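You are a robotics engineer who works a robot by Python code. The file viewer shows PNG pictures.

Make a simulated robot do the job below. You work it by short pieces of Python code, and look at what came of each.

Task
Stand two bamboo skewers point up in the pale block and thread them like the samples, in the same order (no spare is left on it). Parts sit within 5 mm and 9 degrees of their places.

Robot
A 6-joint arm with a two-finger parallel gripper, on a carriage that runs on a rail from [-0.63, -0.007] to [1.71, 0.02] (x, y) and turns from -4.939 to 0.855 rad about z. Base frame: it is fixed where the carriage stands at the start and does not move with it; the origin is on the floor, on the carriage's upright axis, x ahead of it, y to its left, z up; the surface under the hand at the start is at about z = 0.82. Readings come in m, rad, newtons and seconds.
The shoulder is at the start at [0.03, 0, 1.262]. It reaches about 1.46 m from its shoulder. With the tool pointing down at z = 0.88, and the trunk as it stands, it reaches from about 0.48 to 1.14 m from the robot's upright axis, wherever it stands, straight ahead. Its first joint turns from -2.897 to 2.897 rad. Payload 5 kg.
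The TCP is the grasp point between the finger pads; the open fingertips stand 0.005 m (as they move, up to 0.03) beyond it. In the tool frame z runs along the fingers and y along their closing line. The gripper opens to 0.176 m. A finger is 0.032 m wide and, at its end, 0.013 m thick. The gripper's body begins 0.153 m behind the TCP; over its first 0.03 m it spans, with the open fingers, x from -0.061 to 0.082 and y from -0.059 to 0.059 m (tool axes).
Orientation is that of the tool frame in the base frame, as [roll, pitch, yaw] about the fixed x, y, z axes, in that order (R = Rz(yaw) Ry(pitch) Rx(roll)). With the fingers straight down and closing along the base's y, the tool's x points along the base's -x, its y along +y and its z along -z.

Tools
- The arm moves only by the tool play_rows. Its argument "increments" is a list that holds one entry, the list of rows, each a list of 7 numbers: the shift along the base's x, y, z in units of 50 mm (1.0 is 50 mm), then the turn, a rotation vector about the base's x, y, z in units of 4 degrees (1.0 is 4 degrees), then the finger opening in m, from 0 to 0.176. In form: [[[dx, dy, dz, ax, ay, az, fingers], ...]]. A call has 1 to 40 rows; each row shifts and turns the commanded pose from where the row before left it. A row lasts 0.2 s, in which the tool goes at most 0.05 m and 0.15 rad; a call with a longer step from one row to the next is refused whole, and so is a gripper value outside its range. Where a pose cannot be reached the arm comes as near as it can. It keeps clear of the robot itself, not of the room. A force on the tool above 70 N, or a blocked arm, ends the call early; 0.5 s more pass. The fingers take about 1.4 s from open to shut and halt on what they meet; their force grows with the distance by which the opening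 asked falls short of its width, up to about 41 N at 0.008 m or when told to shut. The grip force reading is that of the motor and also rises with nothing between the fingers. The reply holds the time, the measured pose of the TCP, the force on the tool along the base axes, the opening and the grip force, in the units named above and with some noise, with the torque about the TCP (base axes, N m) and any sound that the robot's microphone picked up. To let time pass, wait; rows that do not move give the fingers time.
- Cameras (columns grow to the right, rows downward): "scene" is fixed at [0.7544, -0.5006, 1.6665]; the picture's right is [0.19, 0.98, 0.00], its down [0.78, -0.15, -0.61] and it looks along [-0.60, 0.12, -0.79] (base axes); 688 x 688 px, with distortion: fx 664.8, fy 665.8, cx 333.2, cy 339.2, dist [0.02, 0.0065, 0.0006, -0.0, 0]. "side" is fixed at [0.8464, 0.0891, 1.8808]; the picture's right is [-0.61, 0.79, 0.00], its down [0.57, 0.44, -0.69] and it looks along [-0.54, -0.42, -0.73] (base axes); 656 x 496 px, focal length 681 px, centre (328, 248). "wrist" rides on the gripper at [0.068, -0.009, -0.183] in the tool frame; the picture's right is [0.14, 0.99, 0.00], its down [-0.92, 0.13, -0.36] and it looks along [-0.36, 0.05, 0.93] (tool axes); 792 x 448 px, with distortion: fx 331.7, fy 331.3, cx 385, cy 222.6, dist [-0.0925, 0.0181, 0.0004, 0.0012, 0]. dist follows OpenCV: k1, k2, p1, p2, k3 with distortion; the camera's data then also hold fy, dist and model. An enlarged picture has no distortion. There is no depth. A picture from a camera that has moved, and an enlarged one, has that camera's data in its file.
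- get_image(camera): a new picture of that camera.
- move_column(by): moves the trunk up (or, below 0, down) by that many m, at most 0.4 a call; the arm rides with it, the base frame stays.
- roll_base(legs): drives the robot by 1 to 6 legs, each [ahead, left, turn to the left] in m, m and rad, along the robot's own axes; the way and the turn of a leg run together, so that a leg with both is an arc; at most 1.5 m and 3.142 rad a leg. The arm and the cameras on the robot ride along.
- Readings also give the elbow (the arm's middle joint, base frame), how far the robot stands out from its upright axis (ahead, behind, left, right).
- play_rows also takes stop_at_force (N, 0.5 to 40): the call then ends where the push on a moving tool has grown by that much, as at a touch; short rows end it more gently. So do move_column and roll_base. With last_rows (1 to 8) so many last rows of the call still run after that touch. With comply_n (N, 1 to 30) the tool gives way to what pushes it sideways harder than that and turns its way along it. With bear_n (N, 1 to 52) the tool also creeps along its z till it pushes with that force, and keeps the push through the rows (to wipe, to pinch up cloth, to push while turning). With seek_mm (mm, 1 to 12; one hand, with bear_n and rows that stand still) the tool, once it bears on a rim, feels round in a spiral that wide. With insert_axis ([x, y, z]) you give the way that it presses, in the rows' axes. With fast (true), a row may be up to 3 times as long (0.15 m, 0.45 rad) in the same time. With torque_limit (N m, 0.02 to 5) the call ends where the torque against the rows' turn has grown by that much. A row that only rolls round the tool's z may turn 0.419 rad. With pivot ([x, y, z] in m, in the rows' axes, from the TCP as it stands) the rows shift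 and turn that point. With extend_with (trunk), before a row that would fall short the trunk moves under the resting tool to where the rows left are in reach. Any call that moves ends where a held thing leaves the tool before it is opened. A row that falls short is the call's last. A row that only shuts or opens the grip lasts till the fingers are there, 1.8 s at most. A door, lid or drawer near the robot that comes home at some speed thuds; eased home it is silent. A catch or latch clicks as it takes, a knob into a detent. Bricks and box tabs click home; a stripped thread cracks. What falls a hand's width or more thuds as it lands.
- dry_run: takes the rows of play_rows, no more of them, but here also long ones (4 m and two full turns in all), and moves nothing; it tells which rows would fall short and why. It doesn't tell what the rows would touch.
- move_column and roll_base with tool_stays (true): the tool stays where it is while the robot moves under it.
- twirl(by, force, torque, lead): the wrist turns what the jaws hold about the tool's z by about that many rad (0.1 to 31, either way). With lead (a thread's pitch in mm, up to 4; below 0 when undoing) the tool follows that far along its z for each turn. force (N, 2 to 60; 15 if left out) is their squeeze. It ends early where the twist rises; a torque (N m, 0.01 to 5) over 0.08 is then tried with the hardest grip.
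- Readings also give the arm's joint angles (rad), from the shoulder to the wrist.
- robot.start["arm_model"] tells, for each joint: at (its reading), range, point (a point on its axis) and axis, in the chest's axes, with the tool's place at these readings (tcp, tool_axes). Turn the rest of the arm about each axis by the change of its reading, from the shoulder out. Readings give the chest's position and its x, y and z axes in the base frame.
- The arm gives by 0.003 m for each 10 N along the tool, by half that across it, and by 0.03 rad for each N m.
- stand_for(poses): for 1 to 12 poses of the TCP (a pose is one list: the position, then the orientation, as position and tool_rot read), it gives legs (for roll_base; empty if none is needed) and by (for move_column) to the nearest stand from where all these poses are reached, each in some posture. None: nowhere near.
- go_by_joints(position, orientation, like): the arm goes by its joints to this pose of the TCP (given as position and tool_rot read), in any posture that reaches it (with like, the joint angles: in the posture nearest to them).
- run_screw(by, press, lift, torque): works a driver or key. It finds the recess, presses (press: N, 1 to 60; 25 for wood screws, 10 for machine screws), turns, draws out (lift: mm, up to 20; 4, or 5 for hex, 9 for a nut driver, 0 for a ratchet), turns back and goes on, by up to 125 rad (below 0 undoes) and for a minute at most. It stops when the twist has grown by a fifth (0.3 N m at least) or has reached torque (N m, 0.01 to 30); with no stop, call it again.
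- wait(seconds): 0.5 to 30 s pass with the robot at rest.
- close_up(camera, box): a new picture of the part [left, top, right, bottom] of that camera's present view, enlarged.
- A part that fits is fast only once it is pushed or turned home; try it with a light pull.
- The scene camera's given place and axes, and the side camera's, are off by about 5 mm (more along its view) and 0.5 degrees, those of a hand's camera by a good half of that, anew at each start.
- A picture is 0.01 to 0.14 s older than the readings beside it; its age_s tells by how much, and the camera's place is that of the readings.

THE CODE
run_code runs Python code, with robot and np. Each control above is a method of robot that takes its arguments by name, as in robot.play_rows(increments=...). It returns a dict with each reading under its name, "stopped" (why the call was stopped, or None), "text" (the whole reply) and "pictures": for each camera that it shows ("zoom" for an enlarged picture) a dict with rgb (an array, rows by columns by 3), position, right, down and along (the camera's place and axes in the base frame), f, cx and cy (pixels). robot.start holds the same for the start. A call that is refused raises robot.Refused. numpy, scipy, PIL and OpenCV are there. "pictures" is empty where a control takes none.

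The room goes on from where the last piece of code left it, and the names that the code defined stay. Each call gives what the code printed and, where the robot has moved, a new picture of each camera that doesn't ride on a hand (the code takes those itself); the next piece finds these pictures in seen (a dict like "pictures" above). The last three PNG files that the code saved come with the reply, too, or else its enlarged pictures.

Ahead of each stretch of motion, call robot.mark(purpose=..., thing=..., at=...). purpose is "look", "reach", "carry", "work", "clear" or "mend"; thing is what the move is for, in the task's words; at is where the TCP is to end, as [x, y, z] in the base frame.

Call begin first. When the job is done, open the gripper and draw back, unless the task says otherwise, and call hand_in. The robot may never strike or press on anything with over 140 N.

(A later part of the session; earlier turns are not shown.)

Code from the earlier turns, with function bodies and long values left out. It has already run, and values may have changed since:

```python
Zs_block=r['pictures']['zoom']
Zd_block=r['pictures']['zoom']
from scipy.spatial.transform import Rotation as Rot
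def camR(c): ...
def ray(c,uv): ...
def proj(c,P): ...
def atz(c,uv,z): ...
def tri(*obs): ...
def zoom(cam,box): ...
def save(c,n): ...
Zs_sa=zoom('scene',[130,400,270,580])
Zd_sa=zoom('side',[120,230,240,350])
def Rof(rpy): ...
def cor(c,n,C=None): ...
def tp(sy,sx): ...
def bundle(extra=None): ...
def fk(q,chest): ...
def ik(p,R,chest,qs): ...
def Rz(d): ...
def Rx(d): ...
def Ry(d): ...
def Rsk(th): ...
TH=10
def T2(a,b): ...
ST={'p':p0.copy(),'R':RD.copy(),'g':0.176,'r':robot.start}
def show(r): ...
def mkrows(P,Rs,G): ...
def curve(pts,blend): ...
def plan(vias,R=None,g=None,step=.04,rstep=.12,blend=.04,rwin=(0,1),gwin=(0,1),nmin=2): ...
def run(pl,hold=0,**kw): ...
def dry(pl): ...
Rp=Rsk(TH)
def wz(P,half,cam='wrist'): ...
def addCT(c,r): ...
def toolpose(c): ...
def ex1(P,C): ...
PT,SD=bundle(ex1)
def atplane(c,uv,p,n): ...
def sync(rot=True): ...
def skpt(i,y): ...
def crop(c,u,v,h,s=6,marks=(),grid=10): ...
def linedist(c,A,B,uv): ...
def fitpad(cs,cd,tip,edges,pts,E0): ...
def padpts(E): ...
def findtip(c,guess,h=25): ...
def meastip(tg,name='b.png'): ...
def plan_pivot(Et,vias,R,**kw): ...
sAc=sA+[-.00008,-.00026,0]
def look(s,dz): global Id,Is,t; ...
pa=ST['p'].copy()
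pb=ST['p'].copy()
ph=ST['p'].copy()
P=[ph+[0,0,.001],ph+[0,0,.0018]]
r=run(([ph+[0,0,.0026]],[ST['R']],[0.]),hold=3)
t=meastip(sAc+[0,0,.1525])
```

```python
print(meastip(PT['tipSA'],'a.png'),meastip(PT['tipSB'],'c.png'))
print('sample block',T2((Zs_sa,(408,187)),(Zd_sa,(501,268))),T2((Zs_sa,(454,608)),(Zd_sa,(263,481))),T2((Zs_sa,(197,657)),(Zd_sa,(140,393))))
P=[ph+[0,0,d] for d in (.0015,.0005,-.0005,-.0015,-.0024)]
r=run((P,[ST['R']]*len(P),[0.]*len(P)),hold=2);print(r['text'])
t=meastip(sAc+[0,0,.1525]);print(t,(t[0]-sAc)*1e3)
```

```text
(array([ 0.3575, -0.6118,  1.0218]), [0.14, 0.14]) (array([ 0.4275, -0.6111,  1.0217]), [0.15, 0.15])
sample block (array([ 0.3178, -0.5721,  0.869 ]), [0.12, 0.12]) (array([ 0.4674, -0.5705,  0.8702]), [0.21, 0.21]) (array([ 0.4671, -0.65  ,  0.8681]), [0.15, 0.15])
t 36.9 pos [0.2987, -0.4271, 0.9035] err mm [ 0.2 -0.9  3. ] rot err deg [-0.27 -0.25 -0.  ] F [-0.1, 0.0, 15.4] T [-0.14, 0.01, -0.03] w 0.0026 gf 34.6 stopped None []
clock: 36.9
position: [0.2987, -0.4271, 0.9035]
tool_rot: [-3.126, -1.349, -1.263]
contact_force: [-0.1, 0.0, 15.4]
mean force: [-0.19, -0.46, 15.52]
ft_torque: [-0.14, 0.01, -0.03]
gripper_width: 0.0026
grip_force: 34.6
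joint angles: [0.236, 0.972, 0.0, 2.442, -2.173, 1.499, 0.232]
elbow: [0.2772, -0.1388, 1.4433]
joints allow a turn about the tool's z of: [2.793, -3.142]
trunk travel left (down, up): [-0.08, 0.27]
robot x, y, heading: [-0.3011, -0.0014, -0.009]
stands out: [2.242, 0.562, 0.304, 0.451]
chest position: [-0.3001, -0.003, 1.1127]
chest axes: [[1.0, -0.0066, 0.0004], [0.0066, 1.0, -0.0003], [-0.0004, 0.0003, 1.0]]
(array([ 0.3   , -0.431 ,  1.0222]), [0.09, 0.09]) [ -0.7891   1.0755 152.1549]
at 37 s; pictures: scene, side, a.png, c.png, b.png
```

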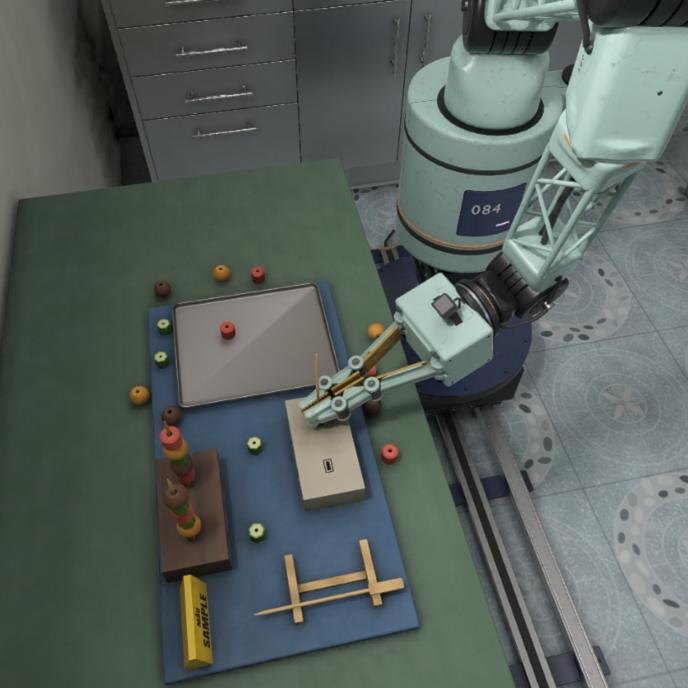

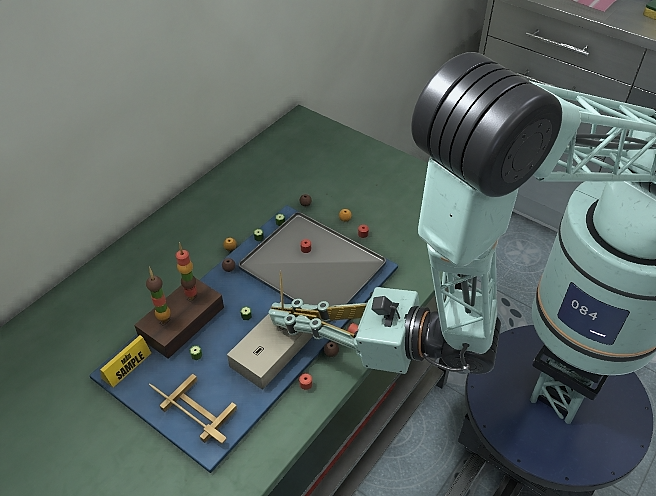

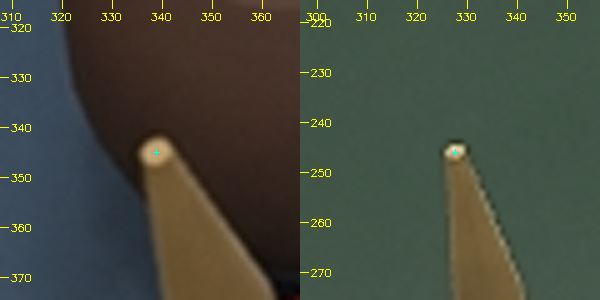

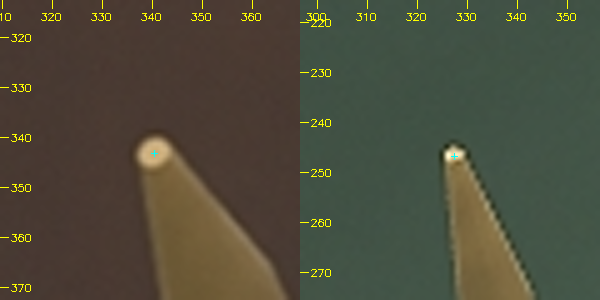

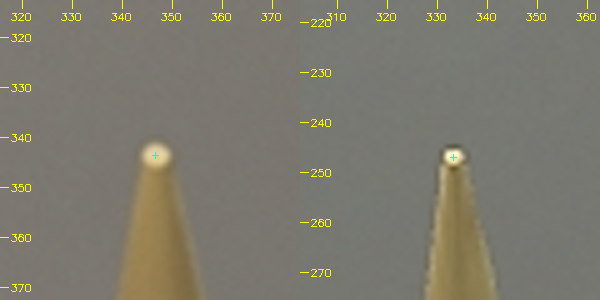

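```python
ST['p']=ST['p']+[.0001,-.00075,-.0008];ST['R']=Rot.from_rotvec(np.radians([.1,-.1,.08])).as_matrix()@ST['R']
def gboxes(w):
    B=[([-.075,-.062,-.26],[.085,.062,-.153]),([.05,-.035,-.23],[.11,.02,-.165]),([-.07,-.07,-.40],[.07,.07,-.26])]
    for s in(-1,1):
        for (x,y0,y1,z0,z1) in[(.0165,w/2,w/2+.014,-.005,.029),(.021,w/2,w/2+.027,-.065,.005),(.021,w/2,max(w/2+.03,.045),-.105,-.065),(.021,min(w/2,.015),.055,-.153,-.105)]:
            ys=sorted([s*y0,s*y1]);B.append(([-x,ys[0],z0],[x,ys[1],z1]))
    return np.array(B)
def col(x,y,z0,z1,r): return np.array([[x,y,z,r] for z in np.arange(z0,z1+.001,.004)])
def slab(x0,x1,y0,y1,z): return np.array([[x,y,z,0] for x in np.linspace(x0,x1,max(2,int((x1-x0)/.006))) for y in np.linspace(y0,y1,max(2,int((y1-y0)/.006)))])
OB={'sampleA':np.vstack([col(.3575,-.6118,.88,.985,.014),col(.3575,-.6118,.99,1.022,.0025)]),'sampleB':np.vstack([col(.4275,-.611,.88,.98,.014),col(.4275,-.611,.99,1.022,.0025)]),
'block':slab(.260,.411,-.472,-.391,.870),'sblock':slab(.317,.468,-.652,-.57,.870),'skA':col(.3007,-.432,.87,1.022,.0025),'sign':slab(.48,.58,-.625,-.595,.885)}
def clear(pl,skip=()):
    out={}
    P,Rs,G=pl;P=[ST['p']]+P;Rs=[ST['R']]+Rs;G=[ST['g']]+list(G)
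    for i in range(1,len(P)):
      for a in(.33,.66,1):
        p=P[i-1]+(P[i]-P[i-1])*a;R=Rot.from_rotvec(a*Rot.from_matrix(Rs[i]@Rs[i-1].T).as_rotvec()).as_matrix()@Rs[i-1];B=gboxes(G[i])
        for k,o in OB.items():
            if k in skip: continue
            q=(o[:,:3]-p)@R;d=(np.linalg.norm(np.maximum(0,np.maximum(B[None,:,0]-q[:,None],q[:,None]-B[None,:,1])),axis=2).min(1)-o[:,3]).min()
            if k not in out or d*1e3<out[k][0]: out[k]=(round(d*1e3,1),i)
    return {k:(float(v[0]),v[1]) for k,v in out.items() if v[0]<40}
g2=skpt(2,-.432)-Rp[:,2]*(.0284-.0075);hov2=g2-Rp[:,2]*.022
pe=ST['p']+[0,0,.004]
robot.mark(purpose='clear',thing='first bamboo skewer',at=[float(x) for x in pe-ST['R'][:,2]*.05])
r=run(([ST['p']+[0,0,.002],pe,pe],[ST['R']]*3,[0,0,.02]))
t=meastip(sAc+[0,0,.1525]);print(t,(t[0]-sAc)*1e3)
pl=plan([pe-ST['R'][:,2]*.065,hov2-Rp[:,2]*.07,hov2],R=Rp,blend=[.03,.05],rwin=(.1,.92),step=.03,rstep=.13)
print(len(pl[0]),clear(pl),dry(pl))
```

```text
t 37.8 pos [0.2989, -0.4273, 0.9035] err mm [ 0.3 -0.4 -0.2] rot err deg [-0.08 -0.14  0.31] F [0.2, -0.2, 0.2] T [-0.02, -0.02, -0.04] w 0.0199 gf 0.0 stopped None []
(array([ 0.3005, -0.4332,  1.0222]), [0.08, 0.08]) [ -0.261   -1.1058 152.1197]
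22 {'block': (11.3, 1), 'skA': (7.1, 1)} every row is in reach
at 38 s; pictures: scene, side, b.png
```

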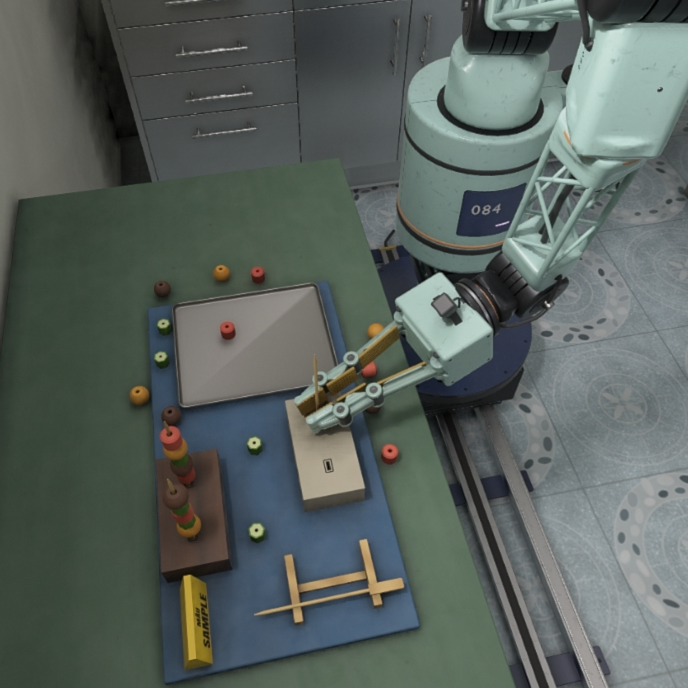

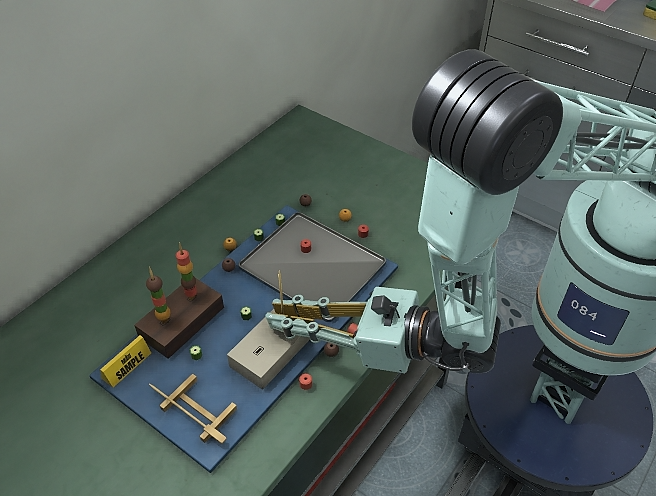

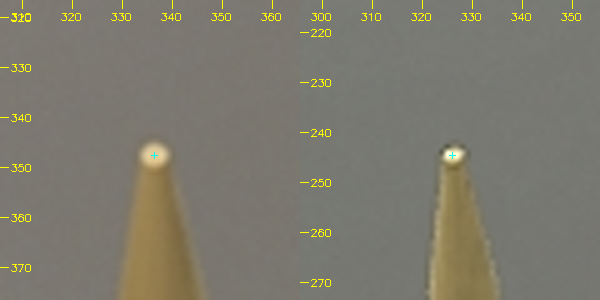

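```python
robot.mark(purpose='reach',thing='second bamboo skewer',at=[float(x) for x in g2])
r=run(pl)
Wh=robot.get_image(camera='wrist')['pictures']['wrist'];addCT(Wh,r);pw,Rw=toolpose(Wh);print((pw-ST['p'])*1e3,np.degrees(Rot.from_matrix(Rw@ST['R'].T).as_rotvec()))
Wa3=zoom('wrist',[300,165,480,285]);Wc3=zoom('wrist',[340,0,580,135]);H3d=wz(skpt(2,-.432)+[0,0,.01],42,'side')
save(Wa3,'a.png');save(Wc3,'b.png');save(H3d,'c.png')
print([proj(cor(Wa3,'w'),PT[k]) for k in('p2a','p2b','p2e')],proj(cor(Wc3,'w'),PT['tip2']))
print([proj(cor(H3d,'d'),ST['p']+ST['R']@np.array([x,.01,.0284])) for x in(.0157,-.0164)])
```

```text
t 42.9 pos [0.5286, -0.4386, 0.8884] err mm [0.6 0.8 0.4] rot err deg [-0.37 -0.04  0.01] F [0.4, 0.3, 0.4] T [0.01, 0.05, -0.03] w 0.0199 gf 0.0 stopped None []
[0.1865 0.2204 1.8622] [-0.2557 -0.0399  0.1398]
[array([400.1773, 226.2421]), array([343.5185, 222.7907]), array([344.6825, 385.7894])] [257.2985  49.9814]
[array([305.4453, 188.0829]), array([383.1259, 238.3499])]
at 43 s; pictures: scene, side, a.png, b.png, c.png
```

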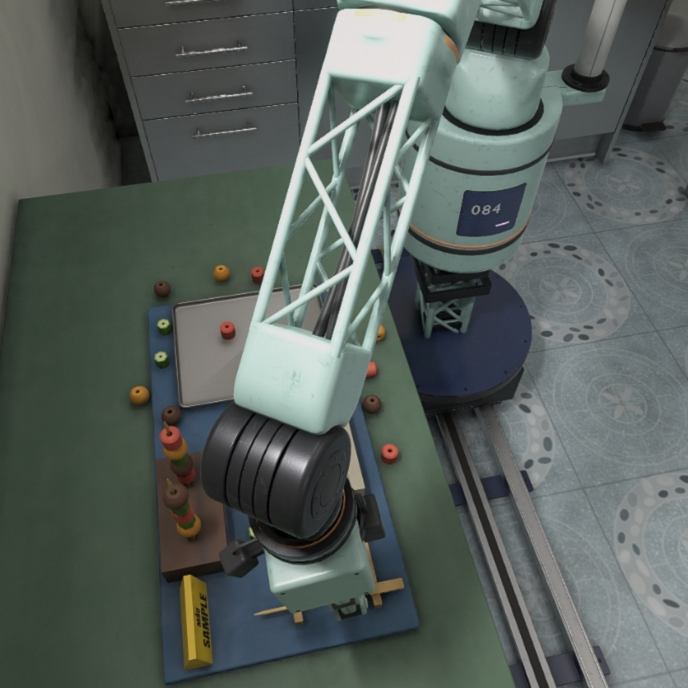

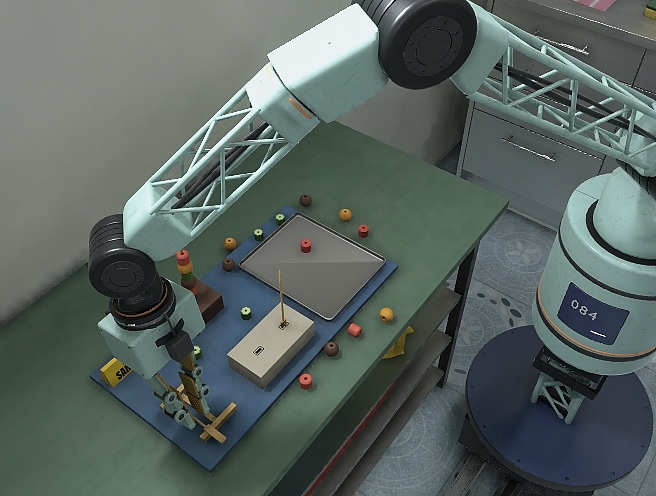

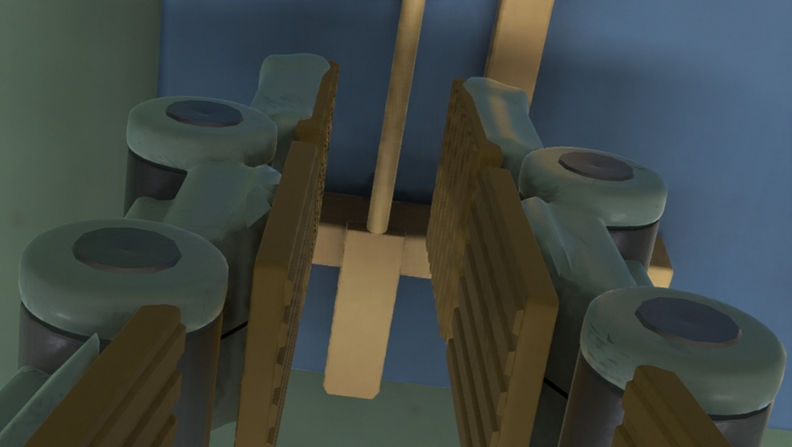

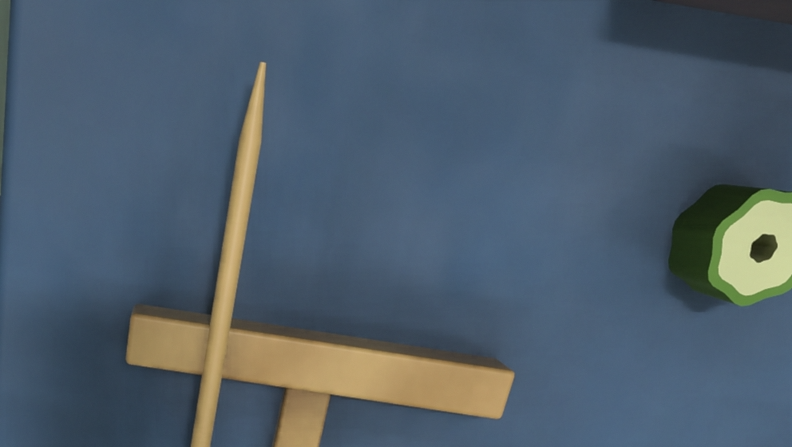

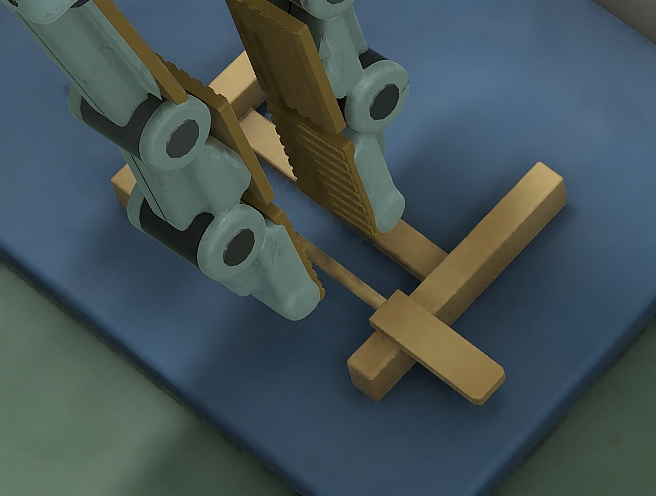

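```python
sh=atz(cor(Wa3,'w'),(376.5,233.5),.8478);en=atz(cor(Wa3,'w'),(350,396),.8478);tp2=atz(cor(Wc3,'w'),(262.5,62),.8458)
print([Rw.T@(x-pw) for x in(sh,en,tp2)],sh,en,tp2)
rel=sh-pw;print(rel)
# want: shaft in the mid plane, pad centre 20 mm from the shoulder
axd=(tp2-en);axd[2]=0;axd/=np.linalg.norm(axd)
gp=ST['p']+rel+axd*.020;gp[2]=.8458
g2=gp-Rp[:,2]*(.0284-.008);print(gp,g2)
r=run(plan([g2],step=.012))
if not r['stopped'] and abs(r['contact_force'][2])<3:
    r=run(([ST['p']],[ST['R']],[0.0]))
Wg=robot.get_image(camera='wrist')['pictures']['wrist'];addCT(Wg,r)
save(Wg,'a.png');H2d=wz(skpt(2,-.438),42,'side');save(H2d,'c.png')
```

```text
[array([-0.023 ,  0.0016,  0.0467]), array([-0.0644,  0.0015,  0.0538]), array([0.1144, 0.0018, 0.0251])] [ 0.5262 -0.4087  0.8478] [ 0.5258 -0.3667  0.8478] [ 0.5279 -0.5477  0.8458]
[-0.002   0.0305 -0.0421]
[ 0.5263 -0.4289  0.8458] [ 0.5263 -0.4325  0.8659]
t 44.0 pos [0.527, -0.4323, 0.8671] err mm [0.7 0.2 1.2] rot err deg [0.08 0.09 0.03] F [-0.1, 1.5, 3.7] T [0.07, 0.03, -0.01] w 0.0193 gf 0.0 stopped None []
at 44 s; pictures: scene, side, a.png, c.png
```

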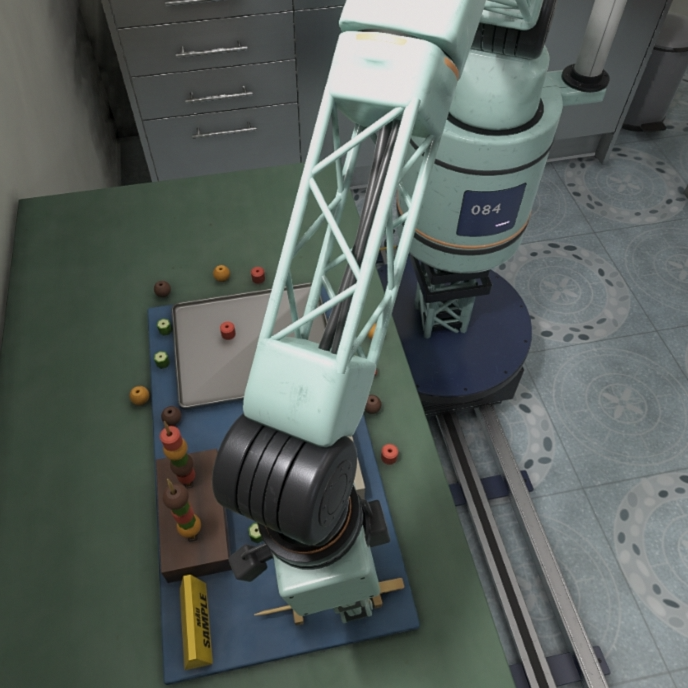

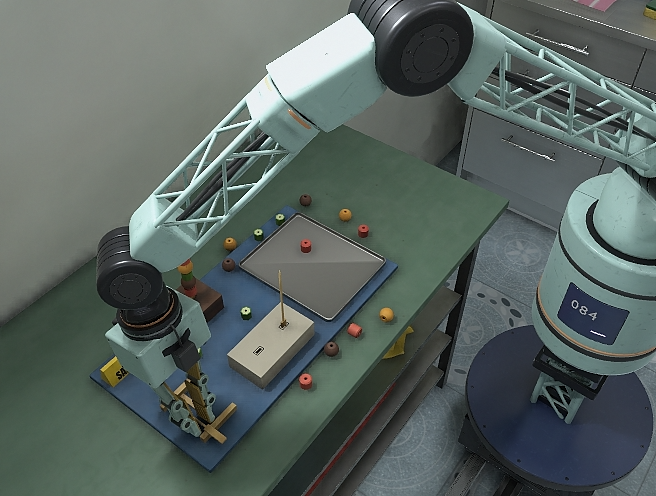

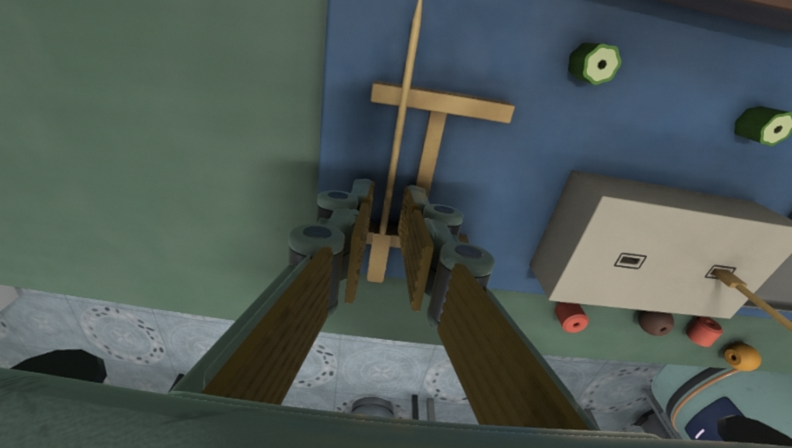

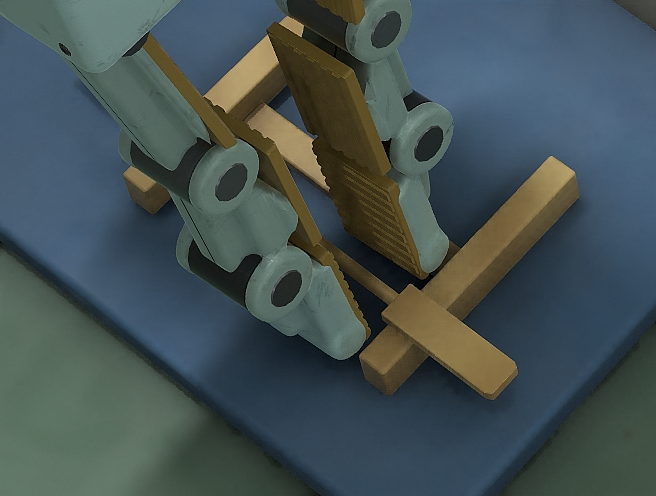

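```python
Wa3=zoom('wrist',[300,165,480,285]);save(Wa3,'a.png')
pw,Rw=toolpose(Wg);print((pw-ST['p'])*1e3)
cd=cor(H2d,'d')
for z in (.839,.841,.843): print(atz(cd,(421,280),z))
print('shoulder',atz(cd,(411,285),.8478),atz(cd,(382,312),.8478))
```

```text
[0.3822 1.0046 1.4549]
[ 0.5164 -0.4138  0.839 ]
[ 0.517  -0.4128  0.841 ]
[ 0.5177 -0.4118  0.843 ]
shoulder [ 0.522  -0.4107  0.8478] [ 0.533  -0.4112  0.8478]
at 44 s; pictures: a.png
```

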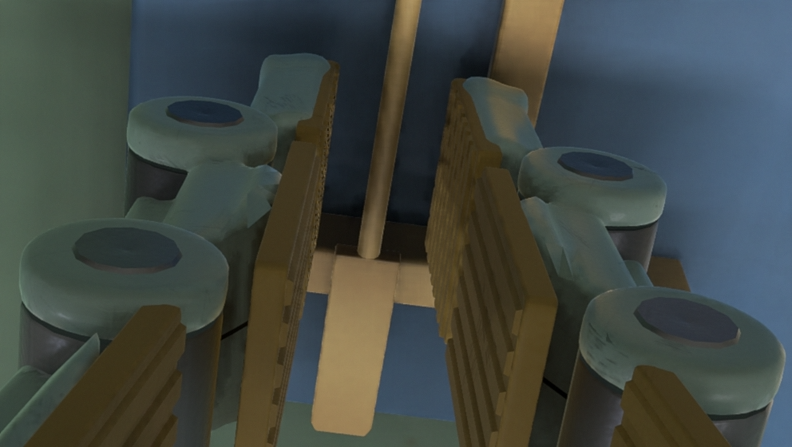

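```python
pn=ST['p']+[.0003,-.0003,.0018]
r=run(([pn,pn],[ST['R']]*2,[.02,0.0]))
Wg=robot.get_image(camera='wrist')['pictures']['wrist'];addCT(Wg,r);pw,Rw=toolpose(Wg);print((pw-ST['p'])*1e3)
save(Wg,'a.png');H2d=wz(skpt(2,-.46),42,'side');save(H2d,'c.png');H2s=zoom('scene',[250,530,410,688]);save(H2s,'b.png')
```

```text
t 44.9 pos [0.5269, -0.4325, 0.867] err mm [ 0.3  0.3 -0.7] rot err deg [0.2  0.04 0.14] F [-0.6, 0.9, -0.3] T [0.02, 0.02, 0.02] w 0.0036 gf 35.2 stopped None []
[ 0.019   1.0891 -0.4887]
at 45 s; pictures: scene, side, a.png, c.png, b.png
```

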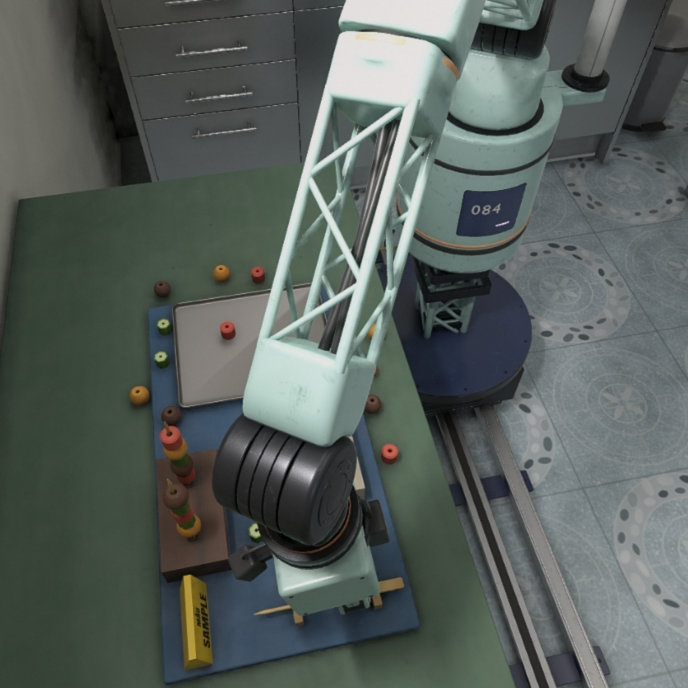

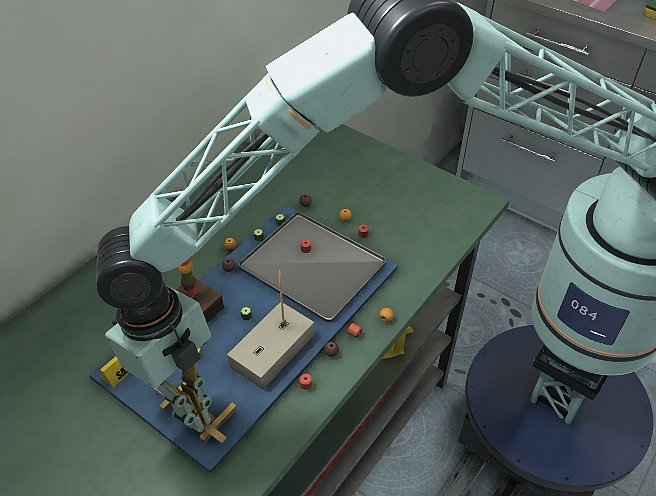

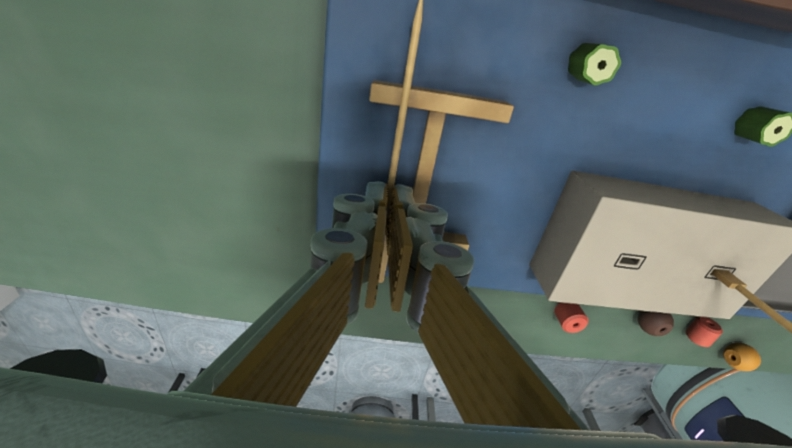

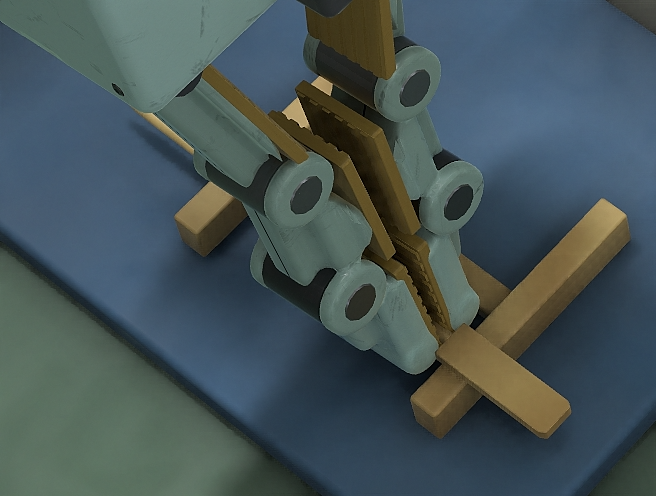

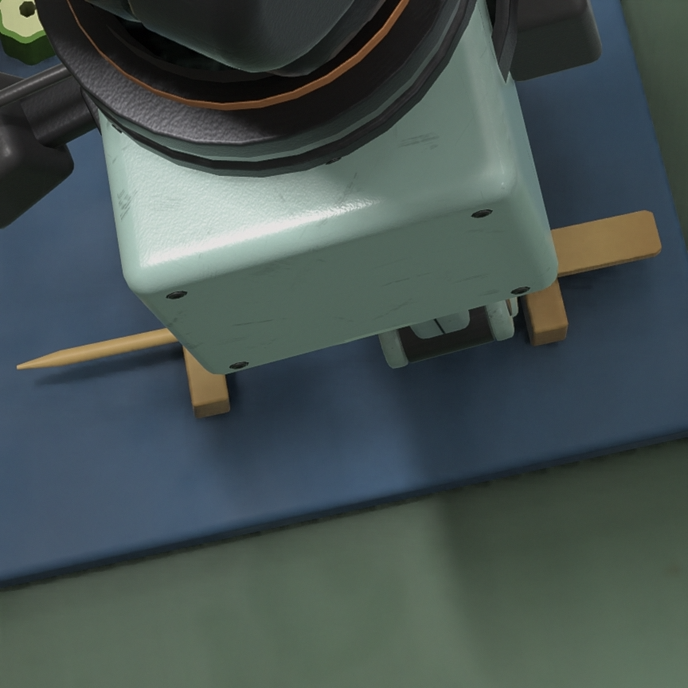

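```python
En=T2((H2s,(658.5,229.5)),(H2d,(559,420)));Tn=tri((cor(H2s,'s'),(17,367)),(cor(Wg,'w'),(421,-3)));print(En,Tn)
pg,Rg=ST['p'].copy(),ST['R'].copy()
E_t=Rg.T@(En[0]-[0,0,.002]-pg);T_t=Rg.T@(Tn[0]-pg);print(E_t,T_t)
sB=T2((Zs_block,(287,421)),(Zd_block,(232,273.5)))[0]
IsB=wz(sB+[0,0,.03],58,'scene');IdB=wz(sB+[0,0,.03],42,'side')
E_t[1]=0;T_t[1]=0
Ri=Rx(.3)@Rsk(TH-90)
pre=sB+[0,0,.007]-Ri@E_t
pl=plan([pg+[0,0,.10],pre+[0,0,.035],pre],R=Ri,blend=[.07,.04],rwin=(.08,.85),step=.03,rstep=.12)
print(len(pl[0]),clear(pl),dry(pl),min((p+R@E_t)[2] for p,R in list(zip(*pl[:2]))[:-3] if p[0]<.43))
robot.mark(purpose='carry',thing='second bamboo skewer',at=[float(x) for x in pre-[0,0,.035]])
r=run(pl)
t=meastip(sB+[0,0,.187]);print(t,(t[0]-sB)*1e3)
Is=wz(sB+[0,0,.03],58,'scene');Id=wz(sB+[0,0,.03],42,'side')
us=proj(cor(Is,'s'),sB+[0,0,.004]);ud=proj(cor(Id,'d'),sB+[0,0,.006])
save(np.hstack([crop(Is,*us,55,6),crop(Id,*ud,55,6)]),'a.png')
save(np.hstack([crop(Zs_block,287,421,55,6),crop(IdB,*ud,55,6)]),'c.png')
```

```text
(array([ 0.5268, -0.3693,  0.8484]), [0.11, 0.11]) (array([ 0.5279, -0.548 ,  0.8419]), [2.14, 2.14])
[-0.0588 -0.0009  0.032 ] [ 0.1179 -0.      0.0054]
25 {} every row is in reach 0.8938569529718112
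t 50.1 pos [0.3712, -0.4089, 0.9415] err mm [0.7 1.3 1.1] rot err deg [-0.17 -0.08  0.05] F [0.1, 0.3, -0.3] T [-0.11, 0.03, -0.03] w 0.0036 gf 35.7 stopped None []
(array([ 0.3716, -0.4301,  1.0571]), [0.1, 0.1]) [  0.8701   1.0697 187.2291]
at 50 s; pictures: scene, side, b.png, a.png, c.png
```

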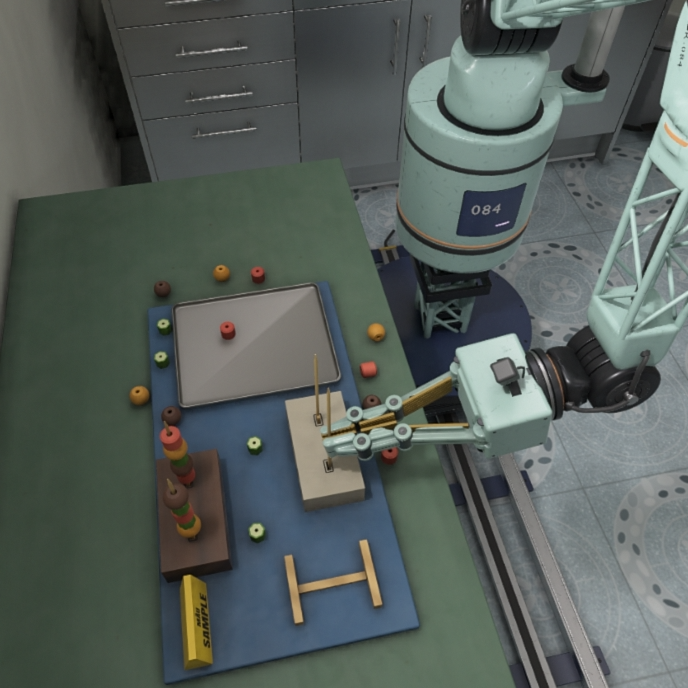

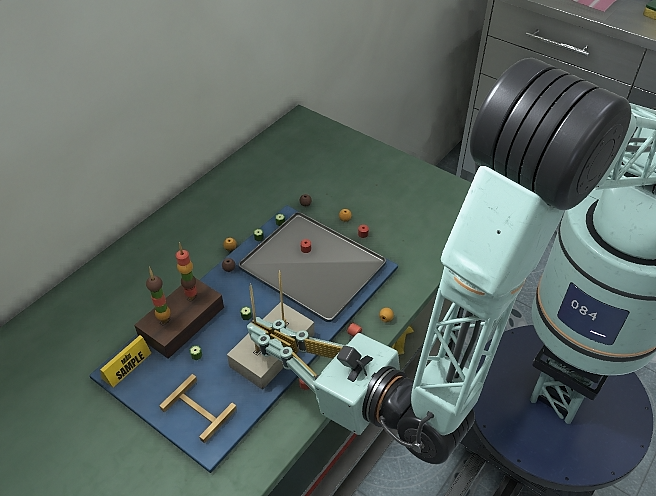

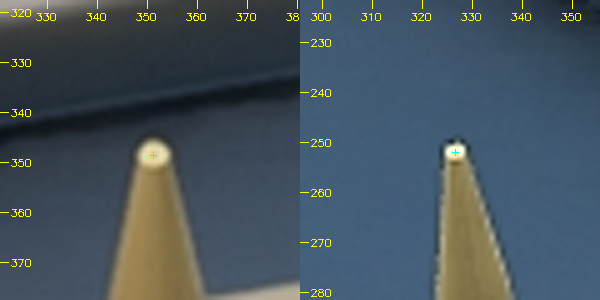

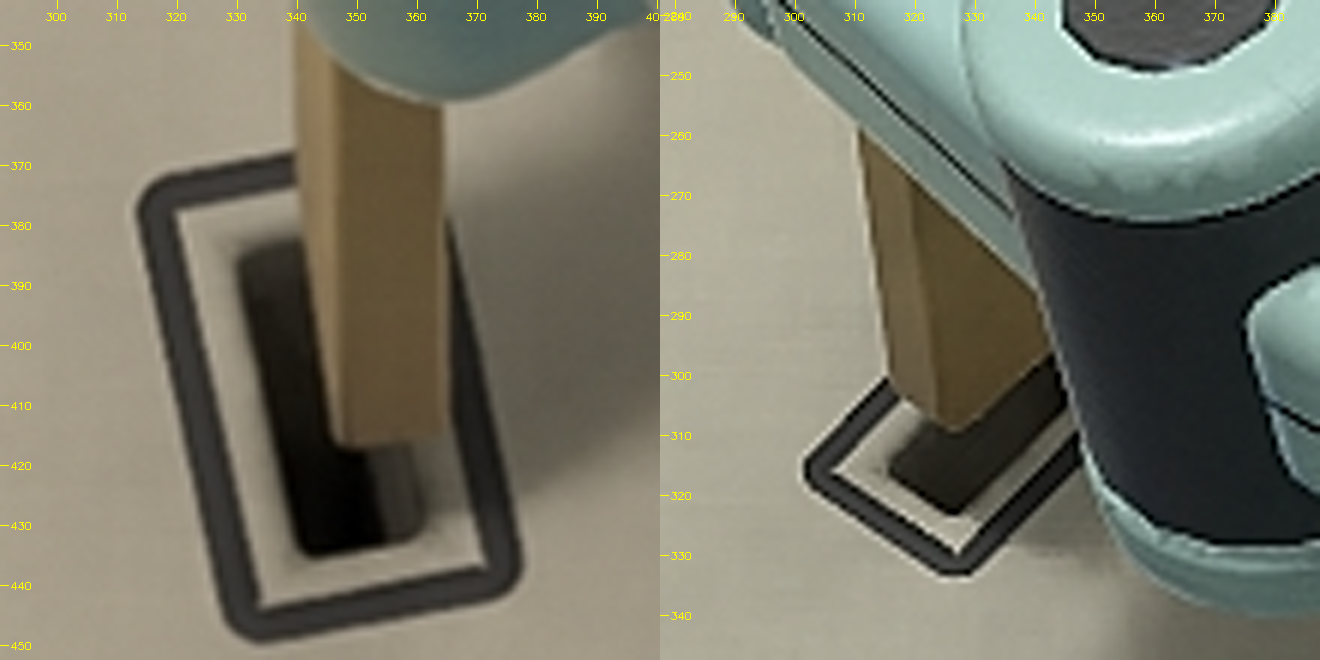

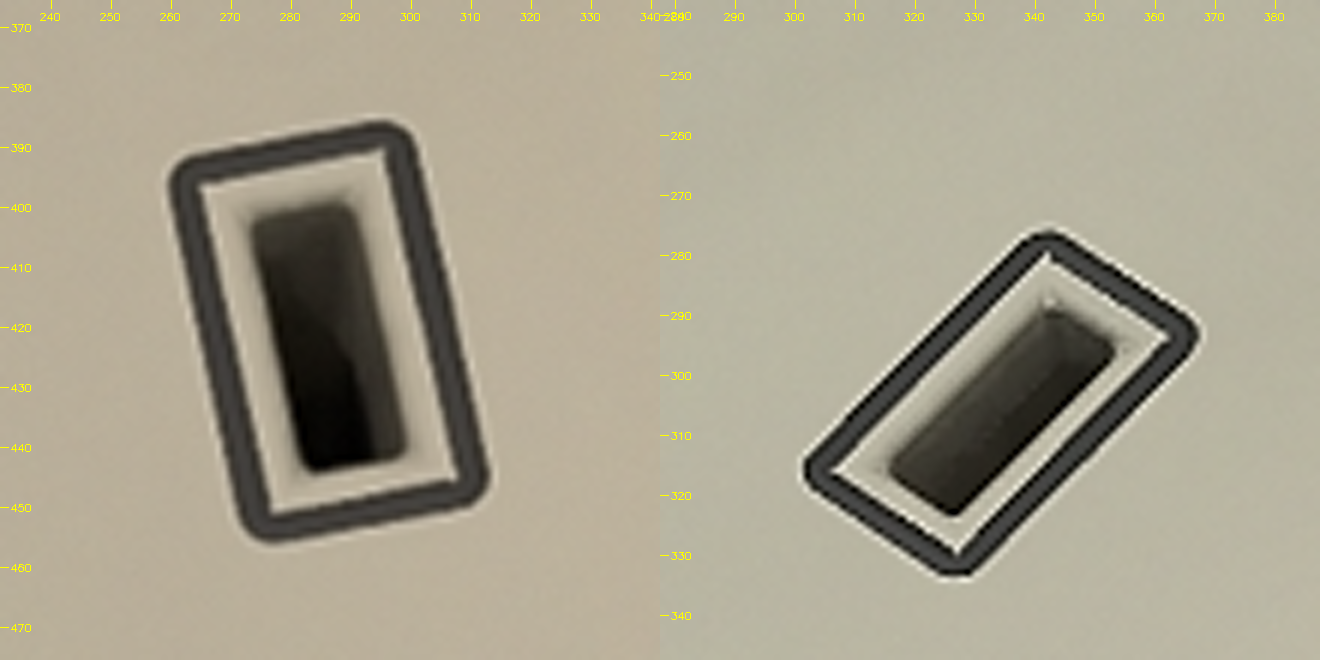

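```python
cb=cor(Zs_block,'s');cd=cor(IdB,'d')
sBc=np.mean([tri((cb,a),(cd,b))[0] for a,b in[((264.7,396.3),(342,280.5)),((277,451.3),(305.8,316)),((308,445.2),(327,329.7)),((295.7,390.3),(363,293.7))]],0);print((sBc-sB)*1e3)
X,res=fitpad(cor(Is,'s'),cor(Id,'d'),t[0],[('s',1,-1,(346.7,360)),('s',1,1,(364.5,362)),('s',1,1,(365,408)),('s',1,-1,(346.8,410)),('s',-1,-1,(340,360)),('d',1,-1,(311,263)),('d',1,-1,(315.3,297)),('d',1,1,(319.3,270)),('d',1,1,(323.2,303))],[('s',1,-1,.0017,(346.5,415)),('s',1,1,.0017,(365,413)),('d',.72,1,0,(327,309.7)),('d',1,-1,.0017,(315.6,300))],sB+[0,.001,.007])
print(X,res,'offset',(X[:3]-sBc)*1e3,'yaw',np.degrees(X[3]),'lean',np.degrees((t[0]-X[:3])[:2]/.18))
E1=X[:3].copy();E_t=ST['R'].T@(E1-ST['p'])
ax=(t[0]-E1)/np.linalg.norm(t[0]-E1);Rup=Rot.from_rotvec(np.cross(ax,[0,0,1])).as_matrix()
Rn=Rz(.9*(.6-np.degrees(X[3])))@Rup@ST['R']
if np.abs(res).max()<2.5 and abs(X[3])<.15:
    r=run(plan_pivot(E_t,[sBc+[0,0,.003]],Rn,nmin=4))
    t=meastip(sB+[0,0,.183]);print(t,(t[0]-sBc)*1e3)
    Is=wz(sB+[0,0,.03],58,'scene');Id=wz(sB+[0,0,.03],42,'side')
    save(np.hstack([crop(Is,*us,55,6),crop(Id,*ud,55,6)]),'a.png')
```

```text
[ 0.0304 -0.1682  0.1329]
[ 0.3716 -0.4299  0.8774 -0.0599  0.006   0.0019] [-0.2 -0.4 -0.6  0.7  0.3  0.3 -0.5 -0.3  0.8  0.5 -0.5 -1.1  0.5  0.9 -0.1  0.8  1.3 -1.5 -0.1  0.4] offset [0.8023 1.4334 7.4017] yaw -3.432794511895399 lean [ 0.0119 -0.0622]
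t 51.3 pos [0.368, -0.4098, 0.9357] err mm [-0.5  1.9 -0.3] rot err deg [ 0.08 -0.17  0.24] F [-0.6, 0.1, -1.1] T [0.02, -0.02, 0.01] w 0.0036 gf 35.3 stopped None []
(array([ 0.3693, -0.4315,  1.0509]), [0.1, 0.1]) [ -1.466   -0.2146 180.9465]
at 51 s; pictures: scene, side, b.png, a.png
```

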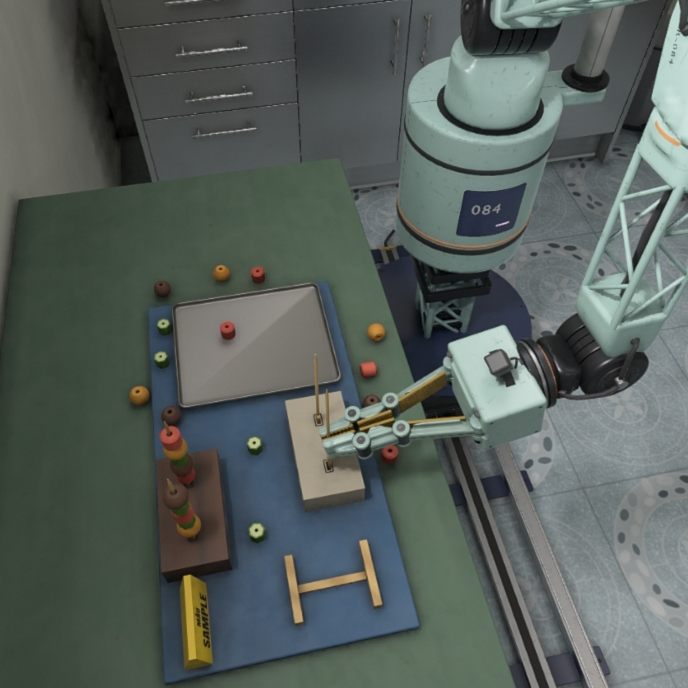

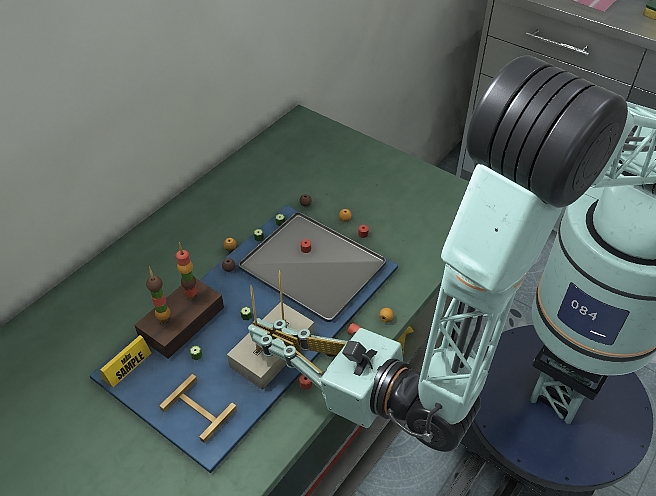

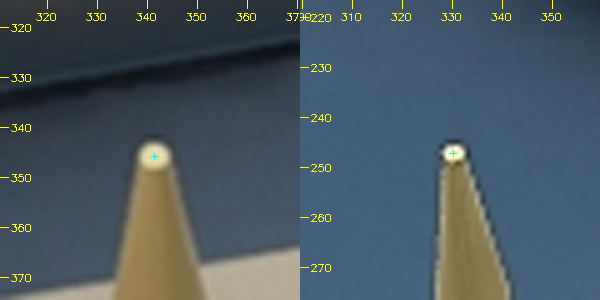

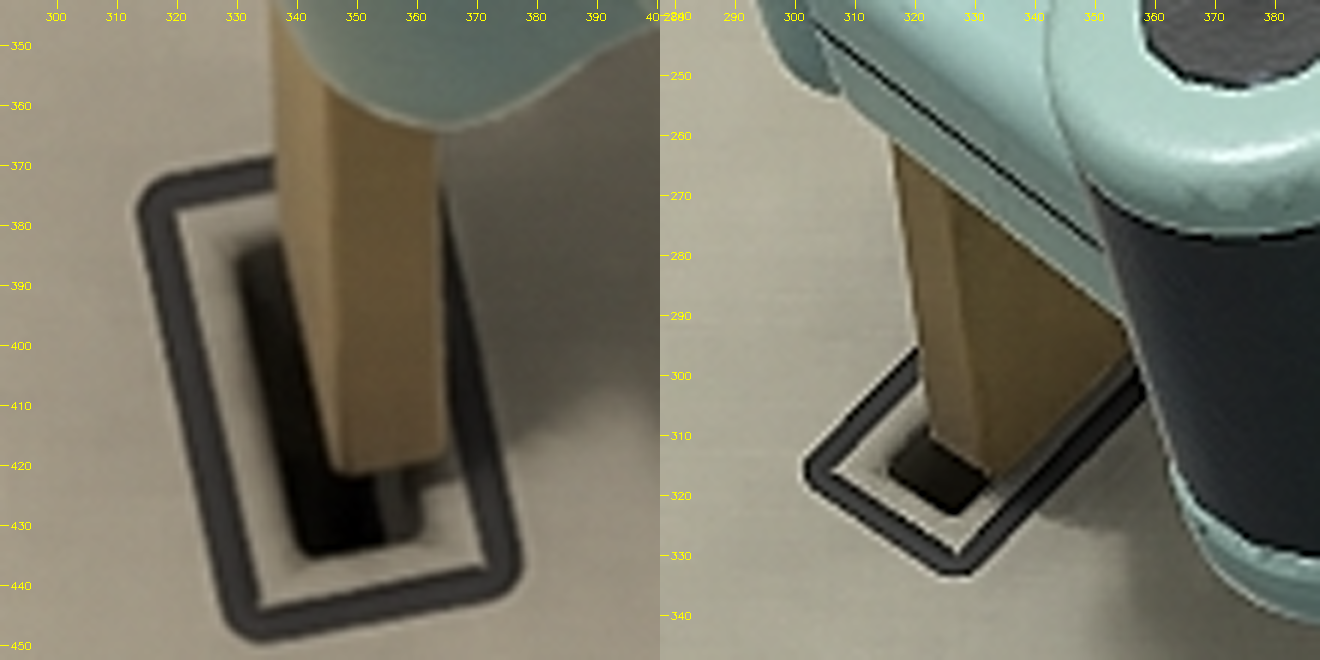

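```python
X,res=fitpad(cor(Is,'s'),cor(Id,'d'),t[0],[('s',1,-1,(345.5,365)),('s',1,1,(363.3,368)),('s',1,1,(364.5,412)),('s',1,-1,(346.7,414)),('s',-1,-1,(336.3,365)),('d',1,-1,(316.3,265)),('d',1,-1,(322,305)),('d',1,1,(325.5,273)),('d',1,1,(330.5,311))],[('s',1,-1,.0017,(346.5,420.5)),('s',1,1,.0017,(364.5,417.5)),('d',.72,1,0,(334,317.3)),('d',1,-1,.0017,(322.4,308.5))],sB+[0,.001,.001])
print(X,res,'offset',(X[:3]-sBc)*1e3,'yaw',np.degrees(X[3]),'lean',np.degrees((t[0]-X[:3])[:2]/.18))
t2=meastip(sB+[0,0,.183]);print('drift',(t2[0]-t[0])*1e3)
d=sBc+[0,0,.0015]-(X[:3]+t2[0]-t[0])
r=run(([ST['p']+d/2,ST['p']+d],[ST['R']]*2,[0.,0.]),hold=1)
t=meastip(sB+[0,0,.183]);print(t,(t[0]-sBc)*1e3,'moved',(t[0]-t2[0])*1e3,'asked',d*1e3)
Is=wz(sB+[0,0,.03],58,'scene');Id=wz(sB+[0,0,.03],42,'side')
save(np.hstack([crop(Is,*us,55,6),crop(Id,*ud,55,6)]),'a.png')
```

```text
[ 0.3695 -0.4299  0.871   0.0061  0.006   0.0019] [-0.1 -0.4 -0.2  0.4  0.3  0.3 -0.4 -0.3  0.6  0.8 -0.5 -0.8  0.5  0.6 -0.   0.5  1.2 -1.5 -0.2  0.4] offset [-1.2435  1.3582  1.0372] yaw 0.3468365727050517 lean [-0.0708 -0.5007]
drift [-0.0003 -0.0007 -0.0012]
t 52.0 pos [0.3694, -0.412, 0.9364] err mm [-0.3  1.  -0.1] rot err deg [ 0.13 -0.17  0.07] F [0.8, 0.3, -0.3] T [0.02, -0.01, -0.02] w 0.0036 gf 35.8 stopped None []
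(array([ 0.3708, -0.4336,  1.0517]), [0.09, 0.09]) [  0.0613  -2.3214 181.6721] moved [ 1.5276 -2.106   0.7268] asked [ 1.2438 -1.3575  0.4641]
at 52 s; pictures: scene, side, b.png, a.png
```

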